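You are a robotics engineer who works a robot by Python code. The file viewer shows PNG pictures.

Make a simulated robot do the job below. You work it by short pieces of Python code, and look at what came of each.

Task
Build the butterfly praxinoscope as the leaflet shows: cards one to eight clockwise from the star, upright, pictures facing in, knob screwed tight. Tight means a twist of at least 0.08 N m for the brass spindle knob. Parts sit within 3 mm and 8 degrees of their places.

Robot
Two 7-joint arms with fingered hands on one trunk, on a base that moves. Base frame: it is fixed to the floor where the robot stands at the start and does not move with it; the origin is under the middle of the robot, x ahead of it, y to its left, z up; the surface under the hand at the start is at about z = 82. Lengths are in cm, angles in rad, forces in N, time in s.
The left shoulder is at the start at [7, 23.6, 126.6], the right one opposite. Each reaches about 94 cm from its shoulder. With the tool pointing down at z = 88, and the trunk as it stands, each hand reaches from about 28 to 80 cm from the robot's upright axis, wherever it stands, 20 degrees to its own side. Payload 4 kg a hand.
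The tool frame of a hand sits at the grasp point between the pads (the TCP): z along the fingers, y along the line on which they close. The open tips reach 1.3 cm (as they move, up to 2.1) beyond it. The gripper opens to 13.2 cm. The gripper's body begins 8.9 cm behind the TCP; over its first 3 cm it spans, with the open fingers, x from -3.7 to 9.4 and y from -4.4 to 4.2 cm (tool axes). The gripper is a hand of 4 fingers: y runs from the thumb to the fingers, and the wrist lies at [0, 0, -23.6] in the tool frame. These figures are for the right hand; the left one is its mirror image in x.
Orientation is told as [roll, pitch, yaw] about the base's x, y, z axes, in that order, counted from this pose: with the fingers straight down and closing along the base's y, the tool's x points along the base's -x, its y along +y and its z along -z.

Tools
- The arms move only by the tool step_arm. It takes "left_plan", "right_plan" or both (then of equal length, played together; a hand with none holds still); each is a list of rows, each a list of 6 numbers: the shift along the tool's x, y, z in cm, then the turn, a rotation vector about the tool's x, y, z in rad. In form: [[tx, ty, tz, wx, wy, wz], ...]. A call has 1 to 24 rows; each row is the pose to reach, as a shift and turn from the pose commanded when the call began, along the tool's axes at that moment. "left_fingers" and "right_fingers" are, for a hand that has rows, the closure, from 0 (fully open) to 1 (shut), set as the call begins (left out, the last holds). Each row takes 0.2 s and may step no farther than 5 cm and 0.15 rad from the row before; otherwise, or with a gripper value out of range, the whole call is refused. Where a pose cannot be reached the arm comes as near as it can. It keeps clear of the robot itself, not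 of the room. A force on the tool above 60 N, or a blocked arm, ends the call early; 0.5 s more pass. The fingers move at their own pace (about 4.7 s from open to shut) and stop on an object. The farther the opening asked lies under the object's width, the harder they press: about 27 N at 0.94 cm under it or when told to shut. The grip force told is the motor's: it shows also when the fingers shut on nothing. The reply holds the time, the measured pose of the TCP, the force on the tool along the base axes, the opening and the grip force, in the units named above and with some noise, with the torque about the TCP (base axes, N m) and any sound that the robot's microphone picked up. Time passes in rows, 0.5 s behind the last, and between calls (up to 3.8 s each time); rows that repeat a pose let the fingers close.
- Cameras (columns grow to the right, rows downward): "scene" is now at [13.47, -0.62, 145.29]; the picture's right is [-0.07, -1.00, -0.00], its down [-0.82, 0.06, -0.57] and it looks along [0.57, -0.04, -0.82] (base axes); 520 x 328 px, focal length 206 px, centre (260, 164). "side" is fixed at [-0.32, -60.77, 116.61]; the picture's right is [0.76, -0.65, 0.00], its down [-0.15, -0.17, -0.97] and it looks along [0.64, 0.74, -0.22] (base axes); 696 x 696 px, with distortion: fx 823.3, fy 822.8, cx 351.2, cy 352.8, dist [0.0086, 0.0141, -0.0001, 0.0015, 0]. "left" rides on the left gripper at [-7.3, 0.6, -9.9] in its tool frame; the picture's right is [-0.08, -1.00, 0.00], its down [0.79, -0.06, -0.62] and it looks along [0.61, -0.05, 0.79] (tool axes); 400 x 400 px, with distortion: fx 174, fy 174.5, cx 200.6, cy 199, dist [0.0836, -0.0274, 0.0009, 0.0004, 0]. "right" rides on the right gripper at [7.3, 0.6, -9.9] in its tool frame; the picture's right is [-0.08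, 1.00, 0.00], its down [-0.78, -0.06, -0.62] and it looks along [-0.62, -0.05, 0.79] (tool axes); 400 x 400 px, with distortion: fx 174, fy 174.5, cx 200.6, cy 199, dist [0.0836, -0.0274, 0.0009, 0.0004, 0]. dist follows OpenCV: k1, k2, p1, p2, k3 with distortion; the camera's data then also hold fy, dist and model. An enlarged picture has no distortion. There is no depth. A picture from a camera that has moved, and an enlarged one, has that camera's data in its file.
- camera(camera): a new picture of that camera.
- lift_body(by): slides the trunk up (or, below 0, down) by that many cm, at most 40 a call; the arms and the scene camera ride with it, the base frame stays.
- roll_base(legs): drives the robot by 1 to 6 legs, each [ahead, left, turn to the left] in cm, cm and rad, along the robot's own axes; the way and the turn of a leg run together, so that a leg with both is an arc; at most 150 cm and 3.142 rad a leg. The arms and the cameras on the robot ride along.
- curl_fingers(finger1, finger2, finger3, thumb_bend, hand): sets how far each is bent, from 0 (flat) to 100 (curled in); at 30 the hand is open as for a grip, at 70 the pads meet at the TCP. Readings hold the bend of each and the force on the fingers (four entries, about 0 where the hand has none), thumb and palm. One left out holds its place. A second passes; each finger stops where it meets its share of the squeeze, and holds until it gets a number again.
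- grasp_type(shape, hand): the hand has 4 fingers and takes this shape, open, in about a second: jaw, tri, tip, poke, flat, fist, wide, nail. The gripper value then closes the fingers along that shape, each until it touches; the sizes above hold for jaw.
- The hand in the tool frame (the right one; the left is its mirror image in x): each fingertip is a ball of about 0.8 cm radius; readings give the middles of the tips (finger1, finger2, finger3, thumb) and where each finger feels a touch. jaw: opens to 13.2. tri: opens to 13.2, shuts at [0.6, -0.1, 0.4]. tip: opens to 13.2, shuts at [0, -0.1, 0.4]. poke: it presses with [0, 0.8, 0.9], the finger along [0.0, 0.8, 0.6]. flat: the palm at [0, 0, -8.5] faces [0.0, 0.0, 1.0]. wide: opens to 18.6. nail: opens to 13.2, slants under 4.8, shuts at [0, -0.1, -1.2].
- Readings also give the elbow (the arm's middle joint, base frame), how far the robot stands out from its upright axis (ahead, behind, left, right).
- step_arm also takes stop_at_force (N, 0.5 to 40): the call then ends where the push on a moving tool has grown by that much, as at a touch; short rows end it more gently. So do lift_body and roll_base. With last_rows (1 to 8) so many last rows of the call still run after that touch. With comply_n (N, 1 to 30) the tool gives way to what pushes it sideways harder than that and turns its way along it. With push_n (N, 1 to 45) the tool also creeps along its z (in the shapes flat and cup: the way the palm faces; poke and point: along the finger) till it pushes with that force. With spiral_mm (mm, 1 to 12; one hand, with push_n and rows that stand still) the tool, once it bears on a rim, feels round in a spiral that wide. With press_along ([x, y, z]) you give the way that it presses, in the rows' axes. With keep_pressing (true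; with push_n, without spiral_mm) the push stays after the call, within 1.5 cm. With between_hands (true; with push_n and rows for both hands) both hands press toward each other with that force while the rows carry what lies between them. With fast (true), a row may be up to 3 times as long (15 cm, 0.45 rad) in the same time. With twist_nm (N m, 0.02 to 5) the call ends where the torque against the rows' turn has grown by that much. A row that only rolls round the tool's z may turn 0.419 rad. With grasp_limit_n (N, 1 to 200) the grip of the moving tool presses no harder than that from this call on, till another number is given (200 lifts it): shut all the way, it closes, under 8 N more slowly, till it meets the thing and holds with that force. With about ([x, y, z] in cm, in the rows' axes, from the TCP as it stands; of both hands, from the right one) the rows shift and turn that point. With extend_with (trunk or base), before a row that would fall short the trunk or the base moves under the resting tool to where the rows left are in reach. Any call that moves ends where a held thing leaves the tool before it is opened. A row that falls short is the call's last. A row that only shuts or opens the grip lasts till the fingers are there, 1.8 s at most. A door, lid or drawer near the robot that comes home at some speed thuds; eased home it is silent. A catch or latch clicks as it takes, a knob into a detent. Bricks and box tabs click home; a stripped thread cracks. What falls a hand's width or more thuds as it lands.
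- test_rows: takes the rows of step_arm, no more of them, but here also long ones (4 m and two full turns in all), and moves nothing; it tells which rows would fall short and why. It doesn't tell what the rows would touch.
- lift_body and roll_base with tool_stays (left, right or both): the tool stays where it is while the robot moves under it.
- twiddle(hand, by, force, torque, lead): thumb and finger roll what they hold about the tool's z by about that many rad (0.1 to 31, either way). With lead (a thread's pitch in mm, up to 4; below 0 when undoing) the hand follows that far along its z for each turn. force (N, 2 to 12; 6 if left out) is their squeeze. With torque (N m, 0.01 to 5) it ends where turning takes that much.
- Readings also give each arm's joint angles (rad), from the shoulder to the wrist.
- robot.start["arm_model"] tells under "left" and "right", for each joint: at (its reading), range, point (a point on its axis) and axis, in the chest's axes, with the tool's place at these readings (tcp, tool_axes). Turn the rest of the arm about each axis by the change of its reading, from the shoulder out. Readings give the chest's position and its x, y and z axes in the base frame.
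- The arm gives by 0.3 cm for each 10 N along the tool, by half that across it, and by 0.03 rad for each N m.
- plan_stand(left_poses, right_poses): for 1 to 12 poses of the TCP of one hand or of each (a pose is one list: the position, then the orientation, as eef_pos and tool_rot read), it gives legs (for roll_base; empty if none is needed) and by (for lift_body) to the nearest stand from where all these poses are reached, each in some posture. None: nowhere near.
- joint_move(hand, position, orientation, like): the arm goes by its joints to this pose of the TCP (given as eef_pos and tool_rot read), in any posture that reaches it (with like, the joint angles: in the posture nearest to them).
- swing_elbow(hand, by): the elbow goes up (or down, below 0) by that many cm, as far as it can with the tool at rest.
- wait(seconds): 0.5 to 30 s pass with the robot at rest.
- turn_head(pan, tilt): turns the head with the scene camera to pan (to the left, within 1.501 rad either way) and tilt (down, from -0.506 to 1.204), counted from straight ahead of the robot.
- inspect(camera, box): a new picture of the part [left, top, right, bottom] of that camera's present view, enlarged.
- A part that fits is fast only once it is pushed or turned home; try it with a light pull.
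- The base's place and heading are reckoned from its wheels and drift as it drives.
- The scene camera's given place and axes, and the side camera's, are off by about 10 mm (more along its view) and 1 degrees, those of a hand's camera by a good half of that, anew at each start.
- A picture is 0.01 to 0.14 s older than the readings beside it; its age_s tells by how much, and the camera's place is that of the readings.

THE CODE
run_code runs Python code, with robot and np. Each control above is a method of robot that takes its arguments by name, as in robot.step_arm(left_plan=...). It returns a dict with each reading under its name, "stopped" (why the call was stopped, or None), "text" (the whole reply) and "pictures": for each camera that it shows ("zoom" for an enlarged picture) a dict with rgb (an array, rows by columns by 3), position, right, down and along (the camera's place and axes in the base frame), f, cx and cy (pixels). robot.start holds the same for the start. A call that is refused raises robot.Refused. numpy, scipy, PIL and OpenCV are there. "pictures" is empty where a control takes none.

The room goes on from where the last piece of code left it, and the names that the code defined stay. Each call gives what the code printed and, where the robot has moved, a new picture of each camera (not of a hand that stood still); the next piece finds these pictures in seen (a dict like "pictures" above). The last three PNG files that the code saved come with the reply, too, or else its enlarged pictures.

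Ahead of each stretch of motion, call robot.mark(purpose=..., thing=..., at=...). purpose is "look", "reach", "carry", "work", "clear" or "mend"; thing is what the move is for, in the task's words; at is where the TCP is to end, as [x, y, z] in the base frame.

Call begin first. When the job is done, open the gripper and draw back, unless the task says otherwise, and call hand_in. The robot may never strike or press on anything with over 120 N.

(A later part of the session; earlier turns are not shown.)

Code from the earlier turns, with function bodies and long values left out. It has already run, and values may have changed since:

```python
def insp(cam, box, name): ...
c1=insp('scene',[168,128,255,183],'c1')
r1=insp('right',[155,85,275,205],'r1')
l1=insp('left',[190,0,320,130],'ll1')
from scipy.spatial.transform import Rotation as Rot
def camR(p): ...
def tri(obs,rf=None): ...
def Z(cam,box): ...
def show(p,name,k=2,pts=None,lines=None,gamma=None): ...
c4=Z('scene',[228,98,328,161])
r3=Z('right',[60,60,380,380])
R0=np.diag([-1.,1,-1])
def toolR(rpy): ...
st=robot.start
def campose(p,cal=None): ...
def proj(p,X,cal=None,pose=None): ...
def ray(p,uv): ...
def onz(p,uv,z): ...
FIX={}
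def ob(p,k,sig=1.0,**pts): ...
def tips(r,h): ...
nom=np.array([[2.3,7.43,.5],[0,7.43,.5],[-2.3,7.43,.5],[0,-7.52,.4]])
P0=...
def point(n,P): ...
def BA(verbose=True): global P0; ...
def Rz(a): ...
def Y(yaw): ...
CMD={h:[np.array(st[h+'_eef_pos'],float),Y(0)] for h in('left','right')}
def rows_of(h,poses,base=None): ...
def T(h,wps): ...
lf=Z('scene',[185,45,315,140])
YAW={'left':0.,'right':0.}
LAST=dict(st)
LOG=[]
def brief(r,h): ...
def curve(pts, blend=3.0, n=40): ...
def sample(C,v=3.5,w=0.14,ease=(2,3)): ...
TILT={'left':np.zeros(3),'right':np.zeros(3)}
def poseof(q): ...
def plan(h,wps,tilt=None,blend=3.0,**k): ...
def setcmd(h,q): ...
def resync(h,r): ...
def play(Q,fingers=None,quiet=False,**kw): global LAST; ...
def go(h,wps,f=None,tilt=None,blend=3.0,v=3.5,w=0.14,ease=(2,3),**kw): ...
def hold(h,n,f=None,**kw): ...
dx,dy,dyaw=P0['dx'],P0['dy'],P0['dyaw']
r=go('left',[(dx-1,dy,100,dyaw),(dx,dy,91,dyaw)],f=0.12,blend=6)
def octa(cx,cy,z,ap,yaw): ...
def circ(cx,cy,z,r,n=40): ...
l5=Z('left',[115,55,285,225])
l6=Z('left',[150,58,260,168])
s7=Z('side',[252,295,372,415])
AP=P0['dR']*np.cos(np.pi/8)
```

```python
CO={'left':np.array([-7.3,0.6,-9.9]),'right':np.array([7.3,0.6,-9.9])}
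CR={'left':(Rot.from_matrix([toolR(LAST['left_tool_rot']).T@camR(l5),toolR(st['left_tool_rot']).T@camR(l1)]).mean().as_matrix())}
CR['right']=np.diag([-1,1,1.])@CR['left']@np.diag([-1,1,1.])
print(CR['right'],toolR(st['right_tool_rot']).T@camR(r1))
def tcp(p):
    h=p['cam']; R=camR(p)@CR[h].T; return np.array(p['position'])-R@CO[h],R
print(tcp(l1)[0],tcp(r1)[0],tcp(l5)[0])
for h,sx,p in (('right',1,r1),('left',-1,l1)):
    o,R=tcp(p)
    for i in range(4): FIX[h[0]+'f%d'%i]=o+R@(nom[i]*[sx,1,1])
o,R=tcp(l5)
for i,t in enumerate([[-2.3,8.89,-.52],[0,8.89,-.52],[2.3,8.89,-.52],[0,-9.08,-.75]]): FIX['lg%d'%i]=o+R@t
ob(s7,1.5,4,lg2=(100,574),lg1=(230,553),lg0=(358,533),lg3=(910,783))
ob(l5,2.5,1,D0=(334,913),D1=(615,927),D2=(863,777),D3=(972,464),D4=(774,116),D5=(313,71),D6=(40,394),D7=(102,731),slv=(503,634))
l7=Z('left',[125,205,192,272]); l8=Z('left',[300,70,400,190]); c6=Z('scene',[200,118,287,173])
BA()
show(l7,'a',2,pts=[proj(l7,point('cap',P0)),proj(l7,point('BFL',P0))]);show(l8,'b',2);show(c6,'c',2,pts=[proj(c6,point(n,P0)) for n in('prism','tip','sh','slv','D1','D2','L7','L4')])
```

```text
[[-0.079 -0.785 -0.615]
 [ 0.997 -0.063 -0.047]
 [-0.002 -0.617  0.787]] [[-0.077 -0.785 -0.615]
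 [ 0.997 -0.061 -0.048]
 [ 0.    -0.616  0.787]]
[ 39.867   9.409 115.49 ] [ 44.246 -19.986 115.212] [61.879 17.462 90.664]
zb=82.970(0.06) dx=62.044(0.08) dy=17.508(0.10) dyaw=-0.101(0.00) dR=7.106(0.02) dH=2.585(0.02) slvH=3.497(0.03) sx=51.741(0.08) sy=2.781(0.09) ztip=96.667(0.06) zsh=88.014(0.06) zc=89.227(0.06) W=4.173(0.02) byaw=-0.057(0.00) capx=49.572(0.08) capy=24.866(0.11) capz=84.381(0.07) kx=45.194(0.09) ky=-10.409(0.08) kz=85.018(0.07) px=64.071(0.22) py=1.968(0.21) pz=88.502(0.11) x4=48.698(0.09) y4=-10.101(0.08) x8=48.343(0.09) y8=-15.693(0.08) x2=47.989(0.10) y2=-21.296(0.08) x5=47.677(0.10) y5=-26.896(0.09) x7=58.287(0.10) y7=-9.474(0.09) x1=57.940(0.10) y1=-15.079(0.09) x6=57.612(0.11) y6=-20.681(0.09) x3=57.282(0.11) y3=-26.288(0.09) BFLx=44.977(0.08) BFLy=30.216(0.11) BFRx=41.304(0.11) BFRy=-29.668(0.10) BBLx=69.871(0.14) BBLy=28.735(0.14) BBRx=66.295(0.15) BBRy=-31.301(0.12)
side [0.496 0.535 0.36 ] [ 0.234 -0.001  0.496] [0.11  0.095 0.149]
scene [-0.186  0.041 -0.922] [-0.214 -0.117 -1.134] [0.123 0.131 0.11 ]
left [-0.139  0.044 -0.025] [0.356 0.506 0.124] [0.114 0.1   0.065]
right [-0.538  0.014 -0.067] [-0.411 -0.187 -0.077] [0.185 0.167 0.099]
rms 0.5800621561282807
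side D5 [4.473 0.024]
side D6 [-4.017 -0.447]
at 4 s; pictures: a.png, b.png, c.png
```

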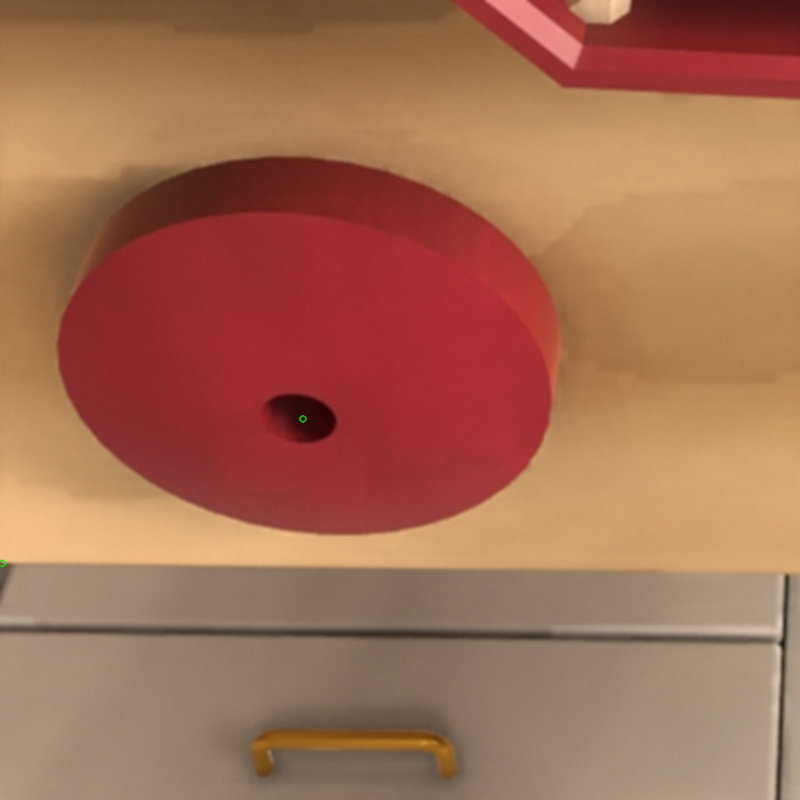

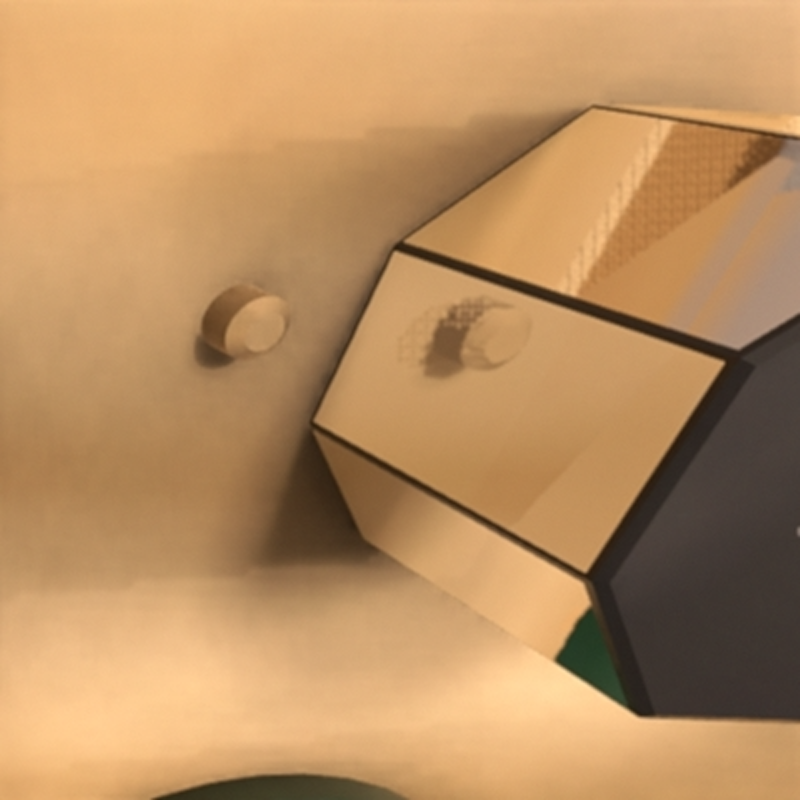

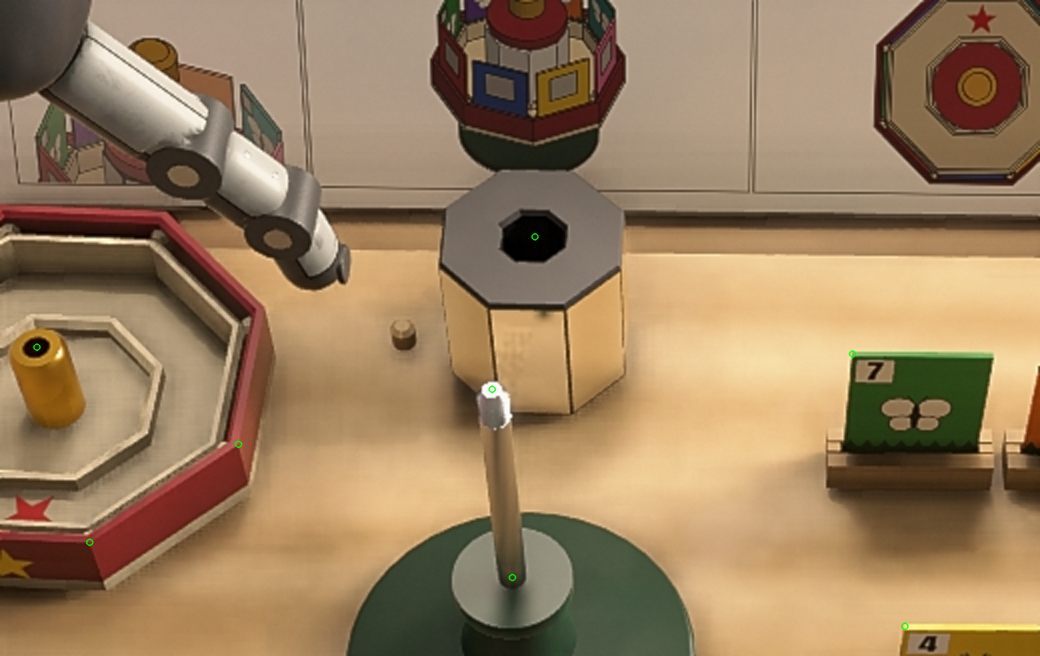

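```python
ob(l7,2,1.5,cap=(299,418)); ob(c6,2,1,prism=(533,236))
def sync(h,rot=False):
    p=Z(h,[150,150,250,250]); o,R=tcp(p)
    print('sync',h,'cmd',CMD[h][0],'is',o,'rot err',Rot.from_matrix(CMD[h][1].T@R).as_rotvec())
    CMD[h][0]=o.copy()
    if rot: CMD[h][1]=R
    return o,R
sync('left')
dx,dy,dyaw=P0['dx'],P0['dy'],P0['dyaw']
robot.mark(purpose='reach',thing='drum',at=[dx,dy,85.1])
r=go('left',[(dx,dy,85.1,dyaw)],f=0.2,v=1.5,ease=(1,2),quiet=True)
if not r['stopped']: r=hold('left',6,f=0.38,grasp_limit_n=12)
sync('left')
a=Z('left',[60,60,340,340]); b=Z('side',[252,350,372,470]); show(a,'a',2); show(b,'b',1)
```

```text
sync left cmd [62.054 17.335 91.   ] is [61.879 17.462 90.664] rot err [ 0.    -0.002  0.002]
left rows 6 cmd [62.044 17.508 85.1  ] -0.101
t=8.6 stopped: None
   eef_pos [61.94, 17.37, 85.54]
   tool_rot [-0.005, -0.001, -0.104]
   contact_force [0.4, -0.5, 1.6]
   torque [-0.14, 0.03, -0.01]
   opening 12.85
   grip_force 12.2
   finger forces [3.7, 3.7, 3.7, 0.0, 11.5, 0.0]
   fingertips [[-2.33, 7.09, 0.47], [-0.02, 7.04, 0.55], [2.25, 7.11, 0.45], [0.06, -7.5, 0.36]]
   joint angles [1.705, 0.349, -2.173, 1.292, -1.054, 0.267, -2.271]
  * left_mean force [-0.18, 0.03, 0.67]
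  * left_touch [[-2.34, 6.35, -0.12], [-0.01, 6.4, -0.13], [2.39, 6.41, -0.08], [-0.03, -6.65, -0.18]]
  * right_mean force [0.06, 0.01, -0.1]
  * left joints allow a turn about the tool's z of [0.873, -5.411]
sync left cmd [62.044 17.508 85.1  ] is [61.908 17.376 85.291] rot err [ 0.008 -0.002  0.004]
at 9 s; pictures: scene, left, side, a.png, b.png
```

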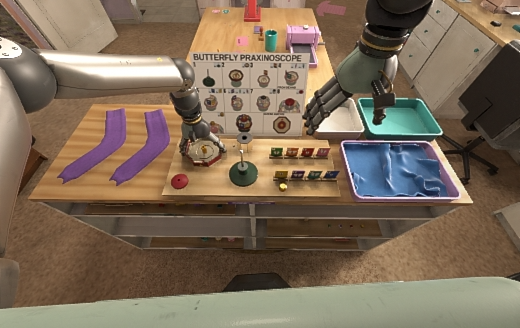

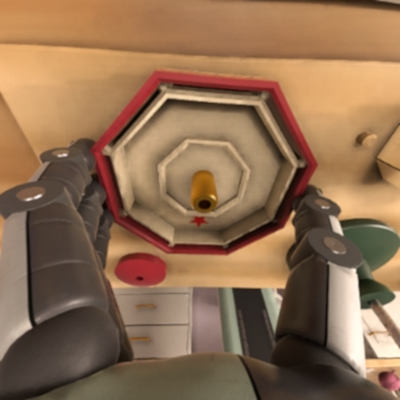

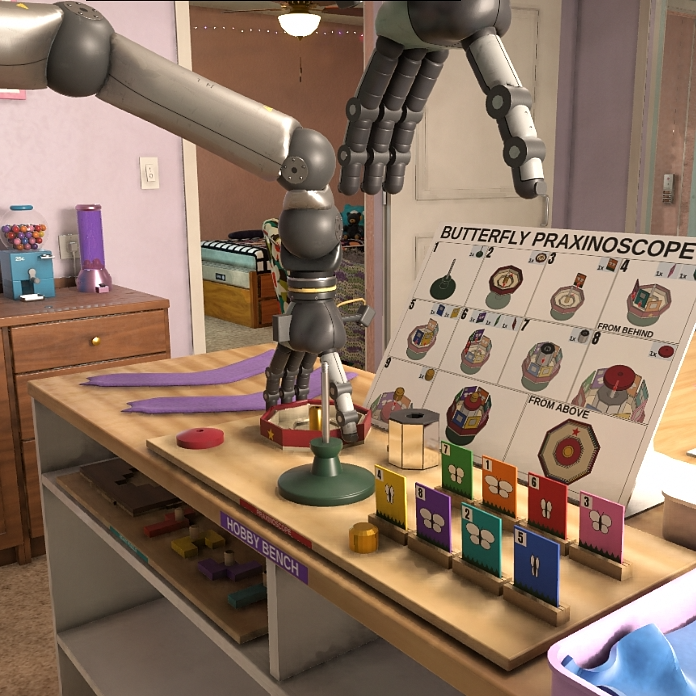

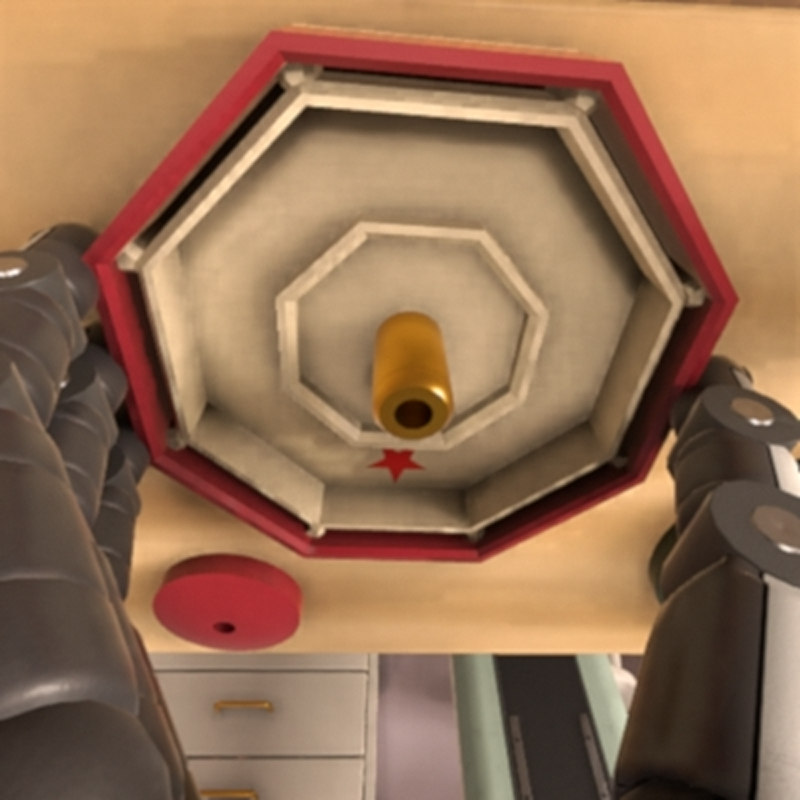

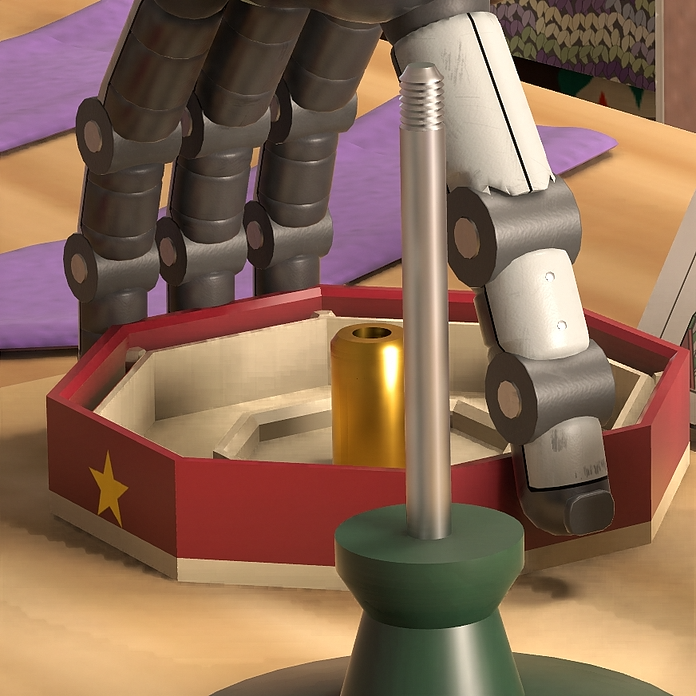

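```python
sx_,sy_=P0['sx'],P0['sy']; p=CMD['left'][0]
tx,ty=sx_-0.1,sy_+0.1
robot.mark(purpose='carry',thing='drum',at=[tx,ty,90.3])
r=go('left',[(p[0],p[1],91,dyaw),(p[0]-3,p[1]-4,101.5,dyaw),(tx,ty,101.5,dyaw),(tx,ty,100.6,dyaw)],blend=[3,4,0.6],v=2.8)
a=Z('left',[80,60,330,270]); b=Z('side',[250,280,400,430]); c=Z('scene',[195,115,295,178]); show(a,'a',2.5); show(b,'b',1.5); show(c,'c',2)
print(tcp(a)[0])
```

```text
left rows 14 cmd [ 51.641   2.881 100.6  ] -0.101
t=11.8 stopped: None
   eef_pos [51.78, 2.92, 100.8]
   tool_rot [0.001, -0.001, -0.106]
   contact_force [0.2, -0.2, -1.8]
   torque [-0.02, 0.01, -0.03]
   opening 12.79
   grip_force 11.8
   finger forces [3.9, 3.9, 4.0, 0.0, 11.3, 0.1]
   fingertips [[-2.33, 7.09, 0.47], [-0.02, 7.04, 0.55], [2.25, 7.11, 0.45], [0.06, -7.5, 0.36]]
   joint angles [1.986, 0.218, -1.955, 1.686, -1.237, 0.365, -1.794]
  * left_touch [[-2.32, 6.41, -0.14], [-0.01, 6.3, -0.07], [2.28, 6.36, -0.12], [0.08, -6.7, -0.25]]
  * left joints allow a turn about the tool's z of [1.571, -4.887]
[ 51.721   2.866 100.593]
at 12 s; pictures: scene, left, side, a.png, b.png, c.png
```

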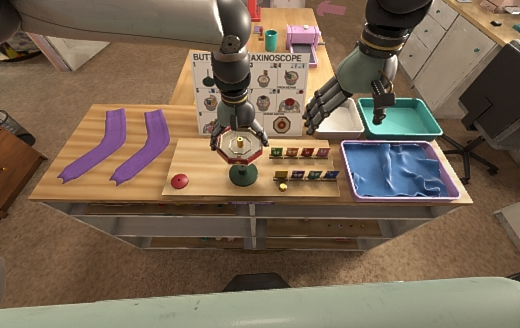

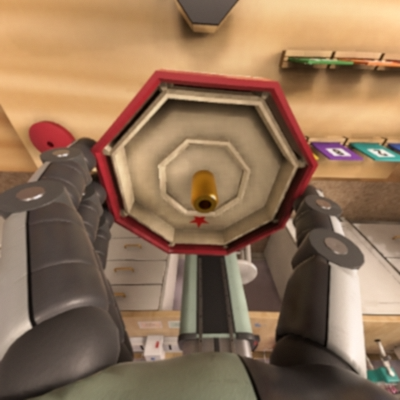

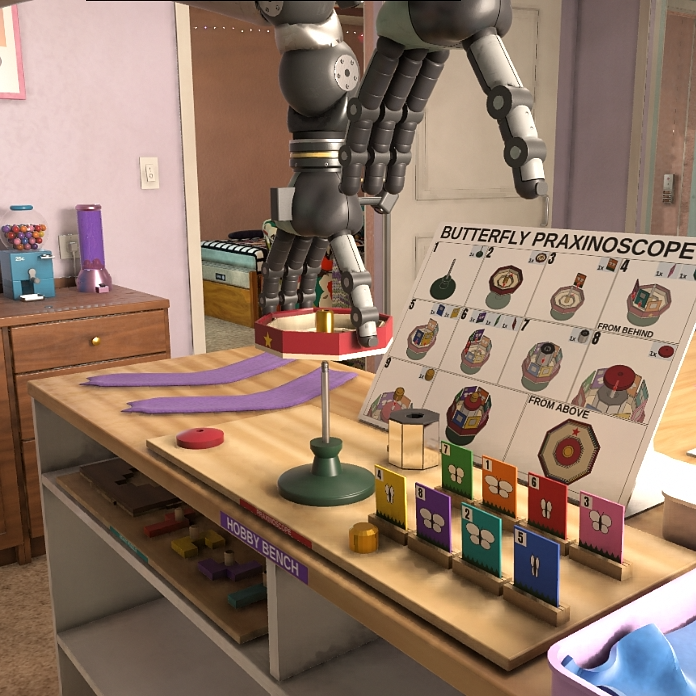

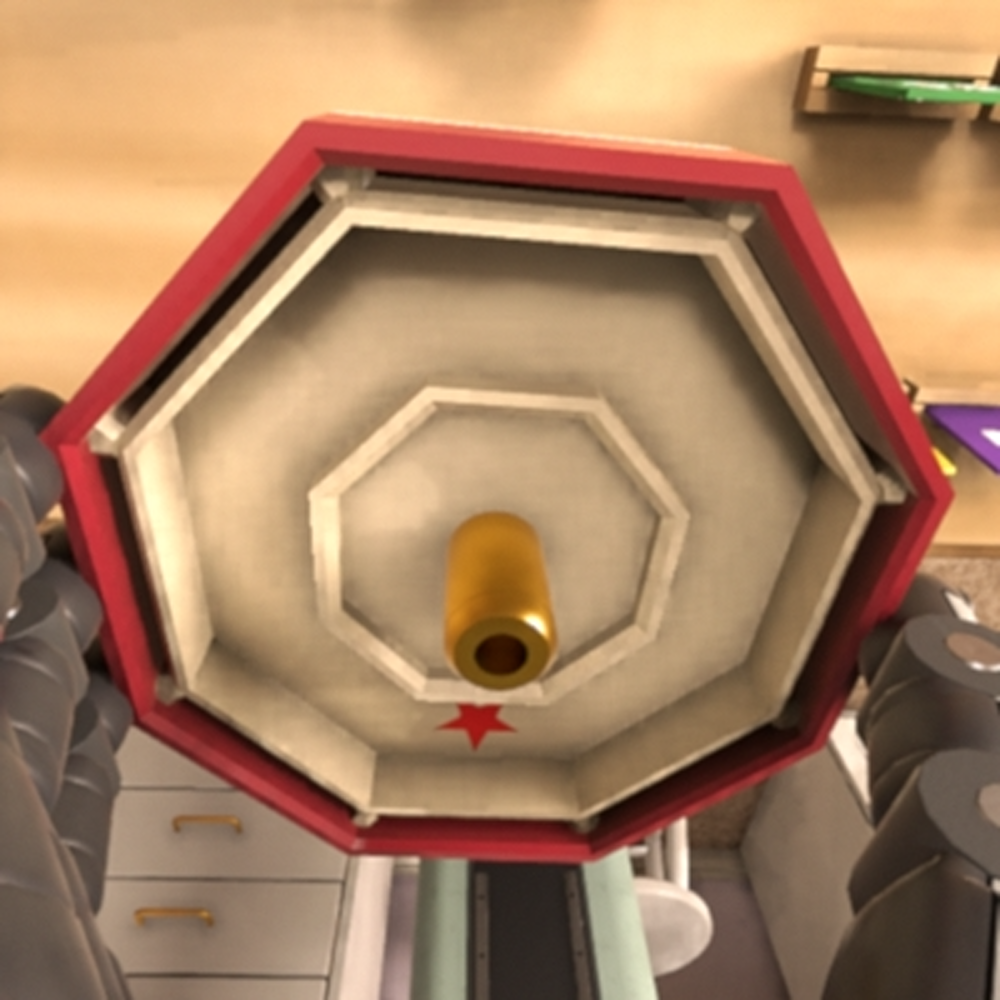

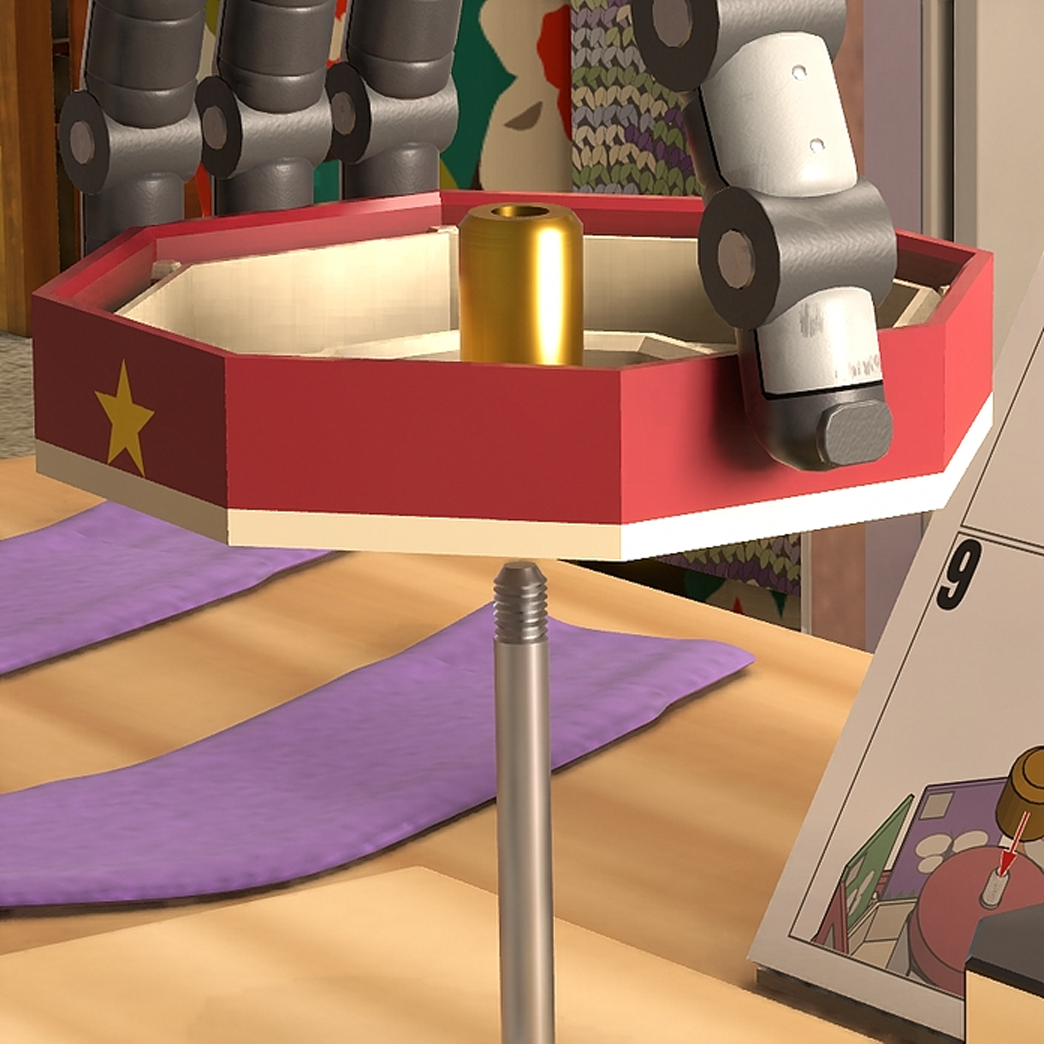

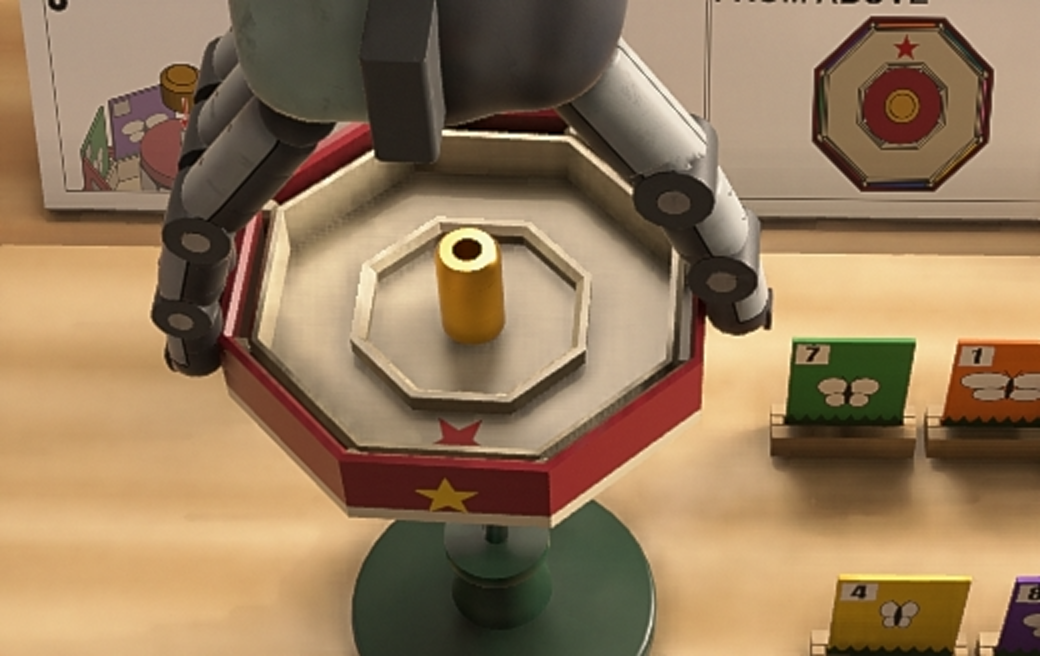

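```python
_point0=point
def drumlocal(n,P):
    if n=='slv': return np.array([0,0,P['slvH']])
    if n=='bot': return np.zeros(3)
    a=np.pi-np.pi/8+int(n[1:])*np.pi/4
    return np.array([P['dR']*np.cos(a),P['dR']*np.sin(a),P['dH'] if n[0]=='D' else 0])
def point(n,P):
    if ':' in n:
        i,m=n.split(':'); v=drumlocal(m,P); c,s=np.cos(P[i+'_yaw']),np.sin(P[i+'_yaw'])
        v=np.array([c*v[0]-s*v[1],s*v[0]+c*v[1],v[2]]); rx,ry=P.get(i+'_rx',0),P.get(i+'_ry',0)
        return v+np.array([ry*v[2],-rx*v[2],rx*v[1]-ry*v[0]])+[P[i+'_x'],P[i+'_y'],P[i+'_z']]
    return _point0(n,P)
def obi(i,p,k,sig,**pts): ob(p,k,sig,**{i+':'+n:v for n,v in pts.items()})
P0.update(a_x=51.8,a_y=2.8,a_z=98.3,a_yaw=-0.1,a_rx=0.,a_ry=0.)
obi('a',a,2.5,1,D0=(348,854),D1=(593,862),D2=(821,748),D3=(954,490),D4=(791,167),D5=(305,121),D6=(41,438),D7=(135,720),slv=(501,655))
obi('a',b,1.5,1.5,D0=(31,294),D1=(224,358),D2=(620,371),D3=(944,324),D4=(993,252),D6=(440,191),E0=(36,472),E1=(229,545),E2=(621,560),E3=(944,508),E4=(993,425),slv=(519,211))
ob(b,1.5,1.2,tip=(520,566))
obi('a',c,2,1,D0=(341,461),D1=(549,472),D2=(701,367),D7=(220,342),E0=(348,517),E1=(552,527),slv=(467,249))
ob(c,2,1,L7=(793,340),R7=(915,342),L1=(958,342),L4=(838,577),R4=(970,579))
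ob(a,2.5,1,L7=(905,96))
BA()
print(point('a:bot',P0)-point('tip',P0))
```

```text
zb=83.024(0.05) dx=61.964(0.07) dy=17.507(0.08) dyaw=-0.100(0.00) dR=7.093(0.01) dH=2.588(0.02) slvH=3.510(0.02) sx=51.702(0.07) sy=2.760(0.08) ztip=96.684(0.05) zsh=88.052(0.06) zc=89.264(0.06) W=4.169(0.02) byaw=-0.057(0.00) capx=49.537(0.07) capy=24.892(0.08) capz=84.424(0.05) kx=45.162(0.08) ky=-10.432(0.08) kz=85.059(0.07) px=64.055(0.10) py=2.021(0.10) pz=88.518(0.07) x4=48.661(0.08) y4=-10.121(0.07) x8=48.307(0.08) y8=-15.718(0.08) x2=47.955(0.09) y2=-21.317(0.08) x5=47.645(0.09) y5=-26.908(0.08) x7=58.224(0.08) y7=-9.479(0.08) x1=57.884(0.09) y1=-15.083(0.08) x6=57.555(0.10) y6=-20.681(0.08) x3=57.225(0.10) y3=-26.280(0.08) BFLx=44.944(0.07) BFLy=30.227(0.10) BFRx=41.283(0.10) BFRy=-29.668(0.09) BBLx=69.781(0.12) BBLy=28.748(0.12) BBRx=66.208(0.14) BBRy=-31.262(0.11) a_x=51.763(0.07) a_y=2.716(0.08) a_z=98.444(0.04) a_yaw=-0.102(0.00) a_rx=0.012(0.00) a_ry=-0.001(0.00)
side [0.664 0.607 0.489] [ 0.287 -0.129  0.505] [0.084 0.089 0.135]
scene [-0.065 -0.119 -1.006] [-0.354 -0.202 -1.138] [0.101 0.095 0.099]
left [-0.142  0.194 -0.002] [0.504 0.509 0.125] [0.086 0.07  0.046]
right [-0.637  0.026 -0.062] [-0.358 -0.06  -0.07 ] [0.171 0.162 0.093]
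rms 0.6424579635846405
side D5 [4.688 0.056]
side D6 [-3.734 -0.32 ]
side E0 [0.741 3.012]
left a:D3 [0.091 2.474]
left a:D7 [-2.632  0.174]
scene a:D2 [ 1.568 -2.331]
scene a:D7 [-1.988 -2.243]
[ 0.061 -0.044  1.76 ]
at 12 s; pictures: none, as the robot has not moved
```

```python
o,R=sync('left')
tx,ty=o[0]-0.06,o[1]+0.05
robot.mark(purpose='carry',thing='drum',at=[tx,ty,90.2])
Q=plan('left',[(tx,ty,99.5,dyaw),(tx,ty,97.8,dyaw)],tilt=[0.008,0,0],blend=0.2,v=0.4,ease=(1,0))
Q2=np.repeat(Q[-1:],14,0); Q2[:,2]=np.r_[np.linspace(97.2,90.9,10),90.6,90.35,90.15,90.0]
r=play({'left':np.r_[Q,Q2]},stop_at_force=5)
a=Z('left',[80,60,330,310]); b=Z('side',[245,350,415,520]); show(a,'a',2); show(b,'b',1.5)
print(tcp(a)[0])
```

```text
sync left cmd [ 51.641   2.881 100.6  ] is [ 51.721   2.866 100.593] rot err [ 0.001 -0.002  0.005]
left rows 22 cmd [51.8   2.98 90.5 ] -0.105
t=17.7 stopped: stopped in row 22 (left hand): the force on the tool changed by as much as was asked; the commanded pose now lies on the row's line, as far along as the tool got
   eef_pos [51.8, 2.98, 90.5]
   tool_rot [-0.009, 0.002, -0.105]
   contact_force [0.8, -1.2, 0.8]
   torque [-0.03, 0.03, -0.01]
   opening 12.78
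   grip_force 11.6
   finger forces [3.6, 3.6, 3.5, 0.0, 11.5, 0.1]
   fingertips [[-2.33, 7.09, 0.47], [-0.02, 7.04, 0.55], [2.25, 7.11, 0.45], [0.02, -7.51, 0.26]]
   joint angles [1.801, 0.197, -2.042, 1.642, -1.121, 0.194, -1.808]
  * left_touch [[-2.28, 6.39, -0.13], [-0.01, 6.36, -0.1], [2.29, 6.35, -0.08], [-0.05, -6.74, -0.34]]
  * left joints allow a turn about the tool's z of [1.396, -4.887]
  * stopped in row 22 (left hand) the force on the tool changed by as much as was asked; the commanded pose now lies on the row's line, as far along as the tool got
[51.622  2.949 90.347]
at 18 s; pictures: scene, left, side, a.png, b.png
```

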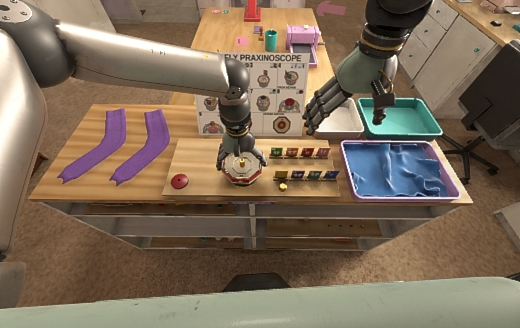

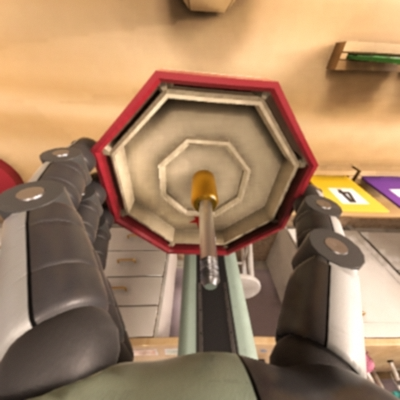

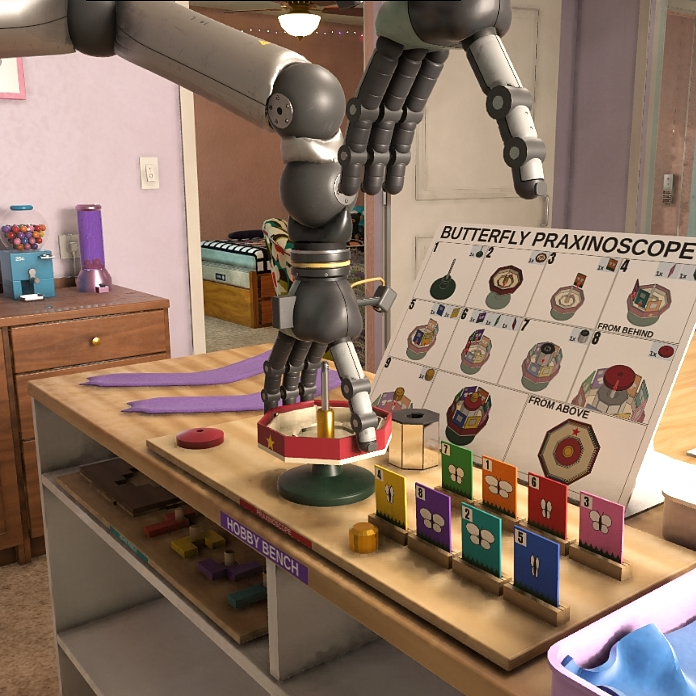

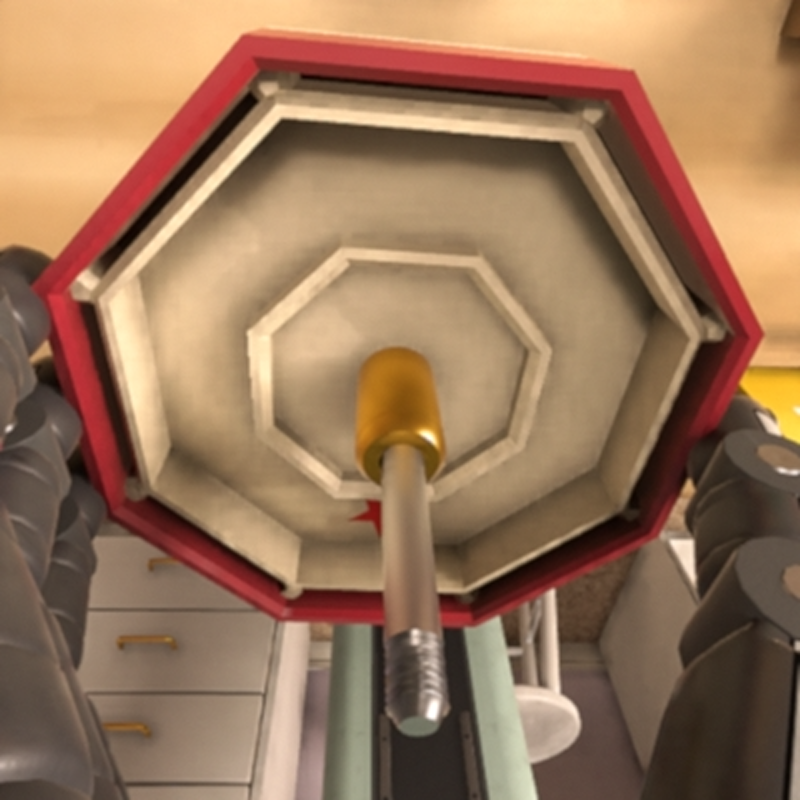

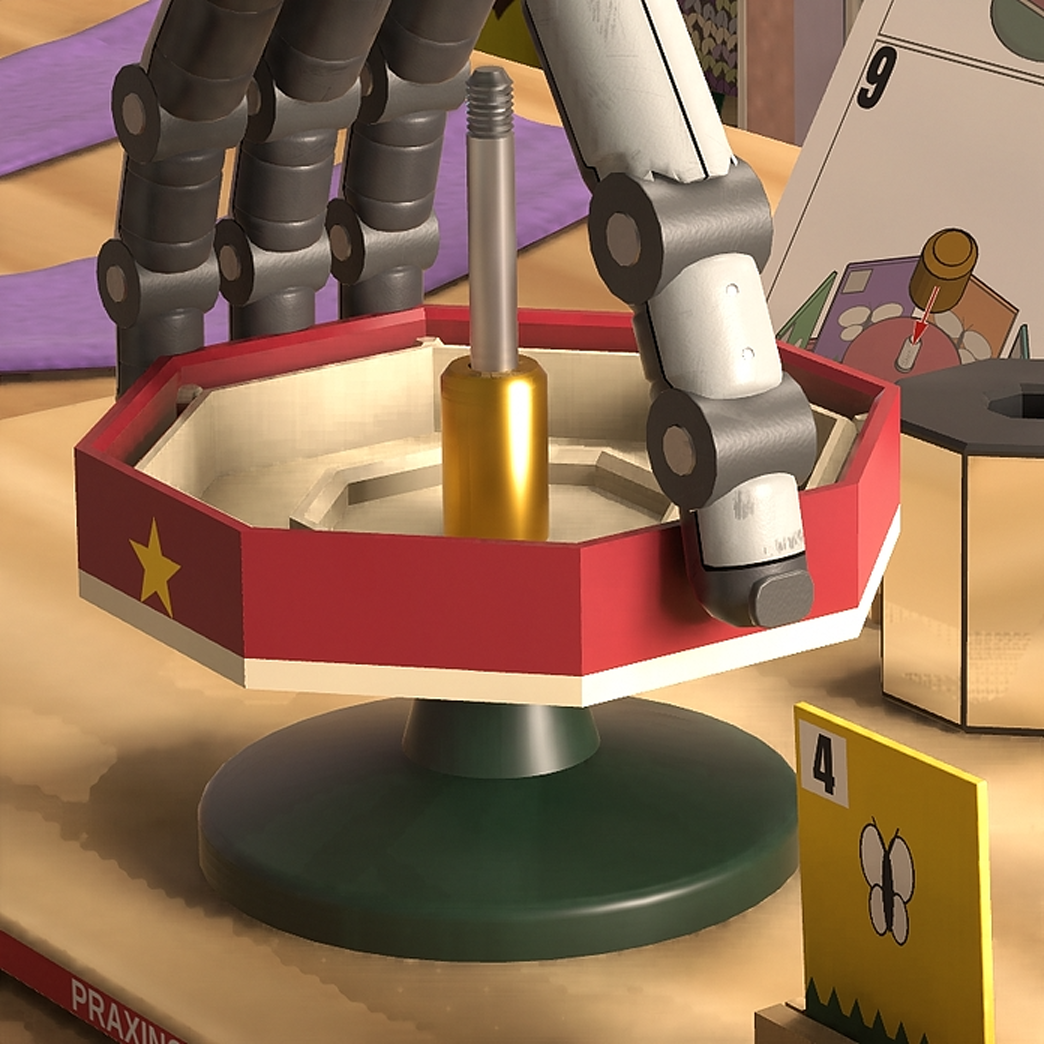

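```python
P0.update(b_x=51.7,b_y=2.8,b_z=88.1,b_yaw=-0.1,b_rx=0.,b_ry=0.)
obi('b',a,2,1,D0=(278,621),D1=(474,626),D2=(657,536),D3=(763,333),D4=(634,72),D5=(244,34),D6=(32,288),D7=(107,513))
obi('b',b,1.5,1.5,D0=(74,448),D1=(241,531),D2=(581,547),D3=(859,484),D4=(900,387),E0=(80,595),E1=(246,687),E2=(582,707),E3=(859,637))
ob(b,1.5,1.2,tip=(489,70)); ob(a,2,1.5,tip=(419,725))
BA()
assert abs(P0['b_z']-P0['zsh'])<0.15
sync('left')
robot.mark(purpose='clear',thing='drum',at=[51,33,102])
hold('left',3,f=0.17,quiet=True)
p=CMD['left'][0].copy()
go('left',[(p[0],p[1],102,dyaw),(51,33,102,1.5)],blend=4,v=4,quiet=True)
sync('right')
yA=-np.pi/2+P0['byaw']
robot.mark(purpose='reach',thing='card 1',at=[P0['x1'],P0['y1'],88.3])
r=go('right',[(P0['x1']-1,P0['y1'],99,yA+0.1),(P0['x1'],P0['y1'],92.5,yA)],f=0.72,blend=4)
```

```text
zb=83.048(0.05) dx=61.936(0.07) dy=17.465(0.08) dyaw=-0.100(0.00) dR=7.079(0.01) dH=2.584(0.01) slvH=3.503(0.02) sx=51.646(0.07) sy=2.711(0.08) ztip=96.731(0.04) zsh=88.106(0.05) zc=89.316(0.05) W=4.161(0.01) byaw=-0.057(0.00) capx=49.528(0.07) capy=24.838(0.08) capz=84.432(0.05) kx=45.127(0.08) ky=-10.435(0.08) kz=85.119(0.06) px=64.004(0.10) py=1.993(0.10) pz=88.549(0.07) x4=48.619(0.08) y4=-10.126(0.08) x8=48.263(0.08) y8=-15.711(0.08) x2=47.911(0.08) y2=-21.298(0.08) x5=47.601(0.09) y5=-26.879(0.08) x7=58.167(0.08) y7=-9.490(0.08) x1=57.822(0.09) y1=-15.084(0.08) x6=57.493(0.09) y6=-20.670(0.08) x3=57.162(0.10) y3=-26.258(0.08) BFLx=44.935(0.07) BFLy=30.155(0.10) BFRx=41.249(0.10) BFRy=-29.648(0.09) BBLx=69.745(0.12) BBLy=28.688(0.12) BBRx=66.155(0.14) BBRy=-31.249(0.11) a_x=51.730(0.07) a_y=2.680(0.07) a_z=98.463(0.04) a_yaw=-0.103(0.00) a_rx=0.010(0.00) a_ry=0.000(0.00) b_x=51.635(0.07) b_y=2.715(0.08) b_z=88.155(0.05) b_yaw=-0.101(0.00) b_rx=0.004(0.00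) b_ry=-0.000(0.00)
side [0.601 0.516 0.598] [ 0.236 -0.095  0.522] [0.077 0.084 0.129]
scene [-0.05  -0.124 -0.953] [-0.365 -0.197 -1.125] [0.101 0.094 0.095]
left [-0.094  0.215  0.054] [0.532 0.49  0.148] [0.084 0.068 0.043]
right [-0.605  0.004 -0.065] [-0.35  -0.094 -0.063] [0.17  0.16  0.093]
rms 0.6678081553991027
side D5 [ 4.697 -0.065]
side D6 [-3.629 -0.435]
side E0 [1.025 3.187]
left a:D3 [0.357 2.981]
left a:D7 [-3.133  0.477]
scene a:D2 [ 1.552 -2.333]
scene a:D7 [-1.823 -2.214]
left tip [-0.382 -3.817]
sync left cmd [51.8   2.98 90.5 ] is [51.622  2.949 90.347] rot err [0.005 0.001 0.   ]
sync right cmd [ 44.25 -19.9  115.19] is [ 44.257 -19.856 115.251] rot err [ 0.001  0.001 -0.001]
right rows 15 cmd [ 57.822 -15.084  92.5  ] -1.628
t=28.2 stopped: None
   eef_pos [57.6, -15.11, 92.65]
   tool_rot [-0.003, -0.002, -1.629]
   contact_force [0.0, -0.9, -0.5]
   torque [0.03, -0.02, 0.02]
   opening 3.7
   grip_force 0.0
   finger forces [0.0, 0.0, 0.0, 0.0, 0.1, 0.1]
   fingertips [[2.31, 2.64, 0.5], [0.02, 2.63, 0.43], [-2.33, 2.55, 0.5], [0.02, -2.76, 0.43]]
   joint angles [1.854, 0.41, -2.107, 1.555, -1.155, 0.264, 2.759]
  * right joints allow a turn about the tool's z of [0.349, -5.934]
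at 28 s; pictures: scene, right, left, side, 069_zoom.png, 072_zoom.png
```

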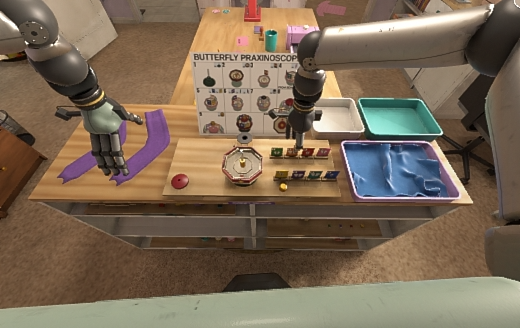

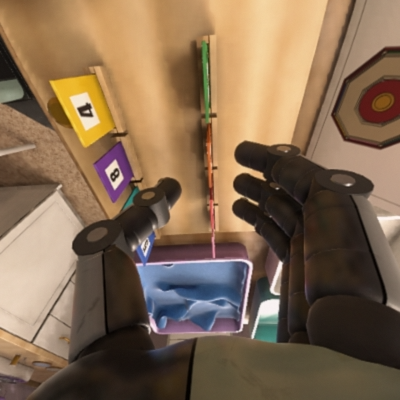

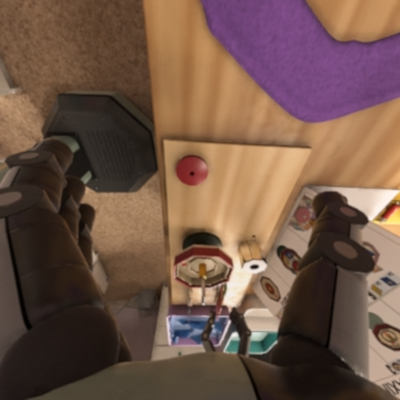

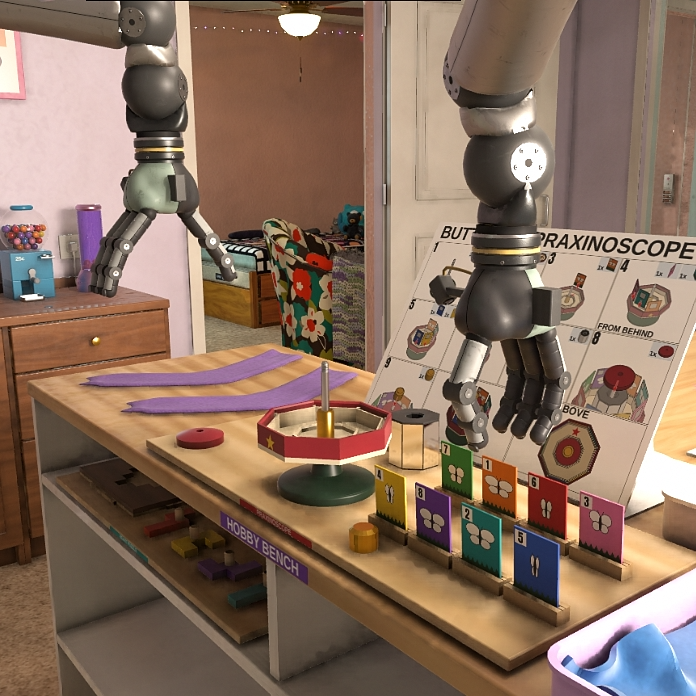

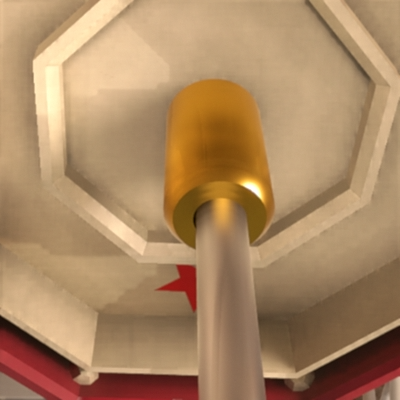

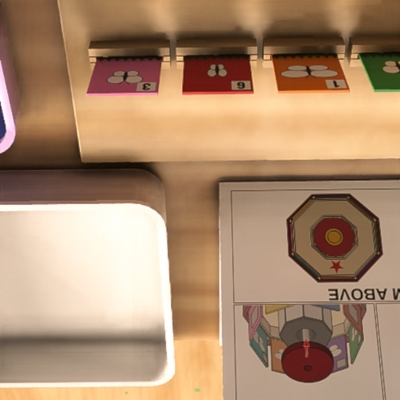

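```python
def sync(h,rot=False,quiet=False):
    p=robot.camera(camera=h)['pictures'][h]; p['cam']=h; o,R=tcp(p)
    if not quiet: print('sync',h,'cmd',CMD[h][0],'is',o,'rot err',Rot.from_matrix(CMD[h][1].T@R).as_rotvec())
    CMD[h][0]=o.copy()
    if rot: CMD[h][1]=R
    return o,R
a=Z('right',[40,25,290,275]); b=Z('side',[430,370,570,510]); c=Z('left',[168,225,278,335])
o,R=tcp(a); print(o)
cn=[s+str(n) for s in 'LR' for n in range(1,9)]
ft=o+np.array([[2.3,2.61,.48],[0,2.61,.48],[-2.3,2.61,.48],[0,-2.78,.42]])@R.T
show(a,'a',2.5,pts=[proj(a,point(n,P0)) for n in cn]+list(proj(a,ft)),gamma=0.7); show(b,'b',1.4,pts=proj(b,ft),gamma=0.8)
show(c,'c',2,pts=[proj(c,point(n,P0)) for n in ['b:D%d'%i for i in range(8)]+['tip','prism']])
```

```text
[ 57.646 -14.995  92.594]
at 28 s; pictures: a.png, b.png, c.png
```

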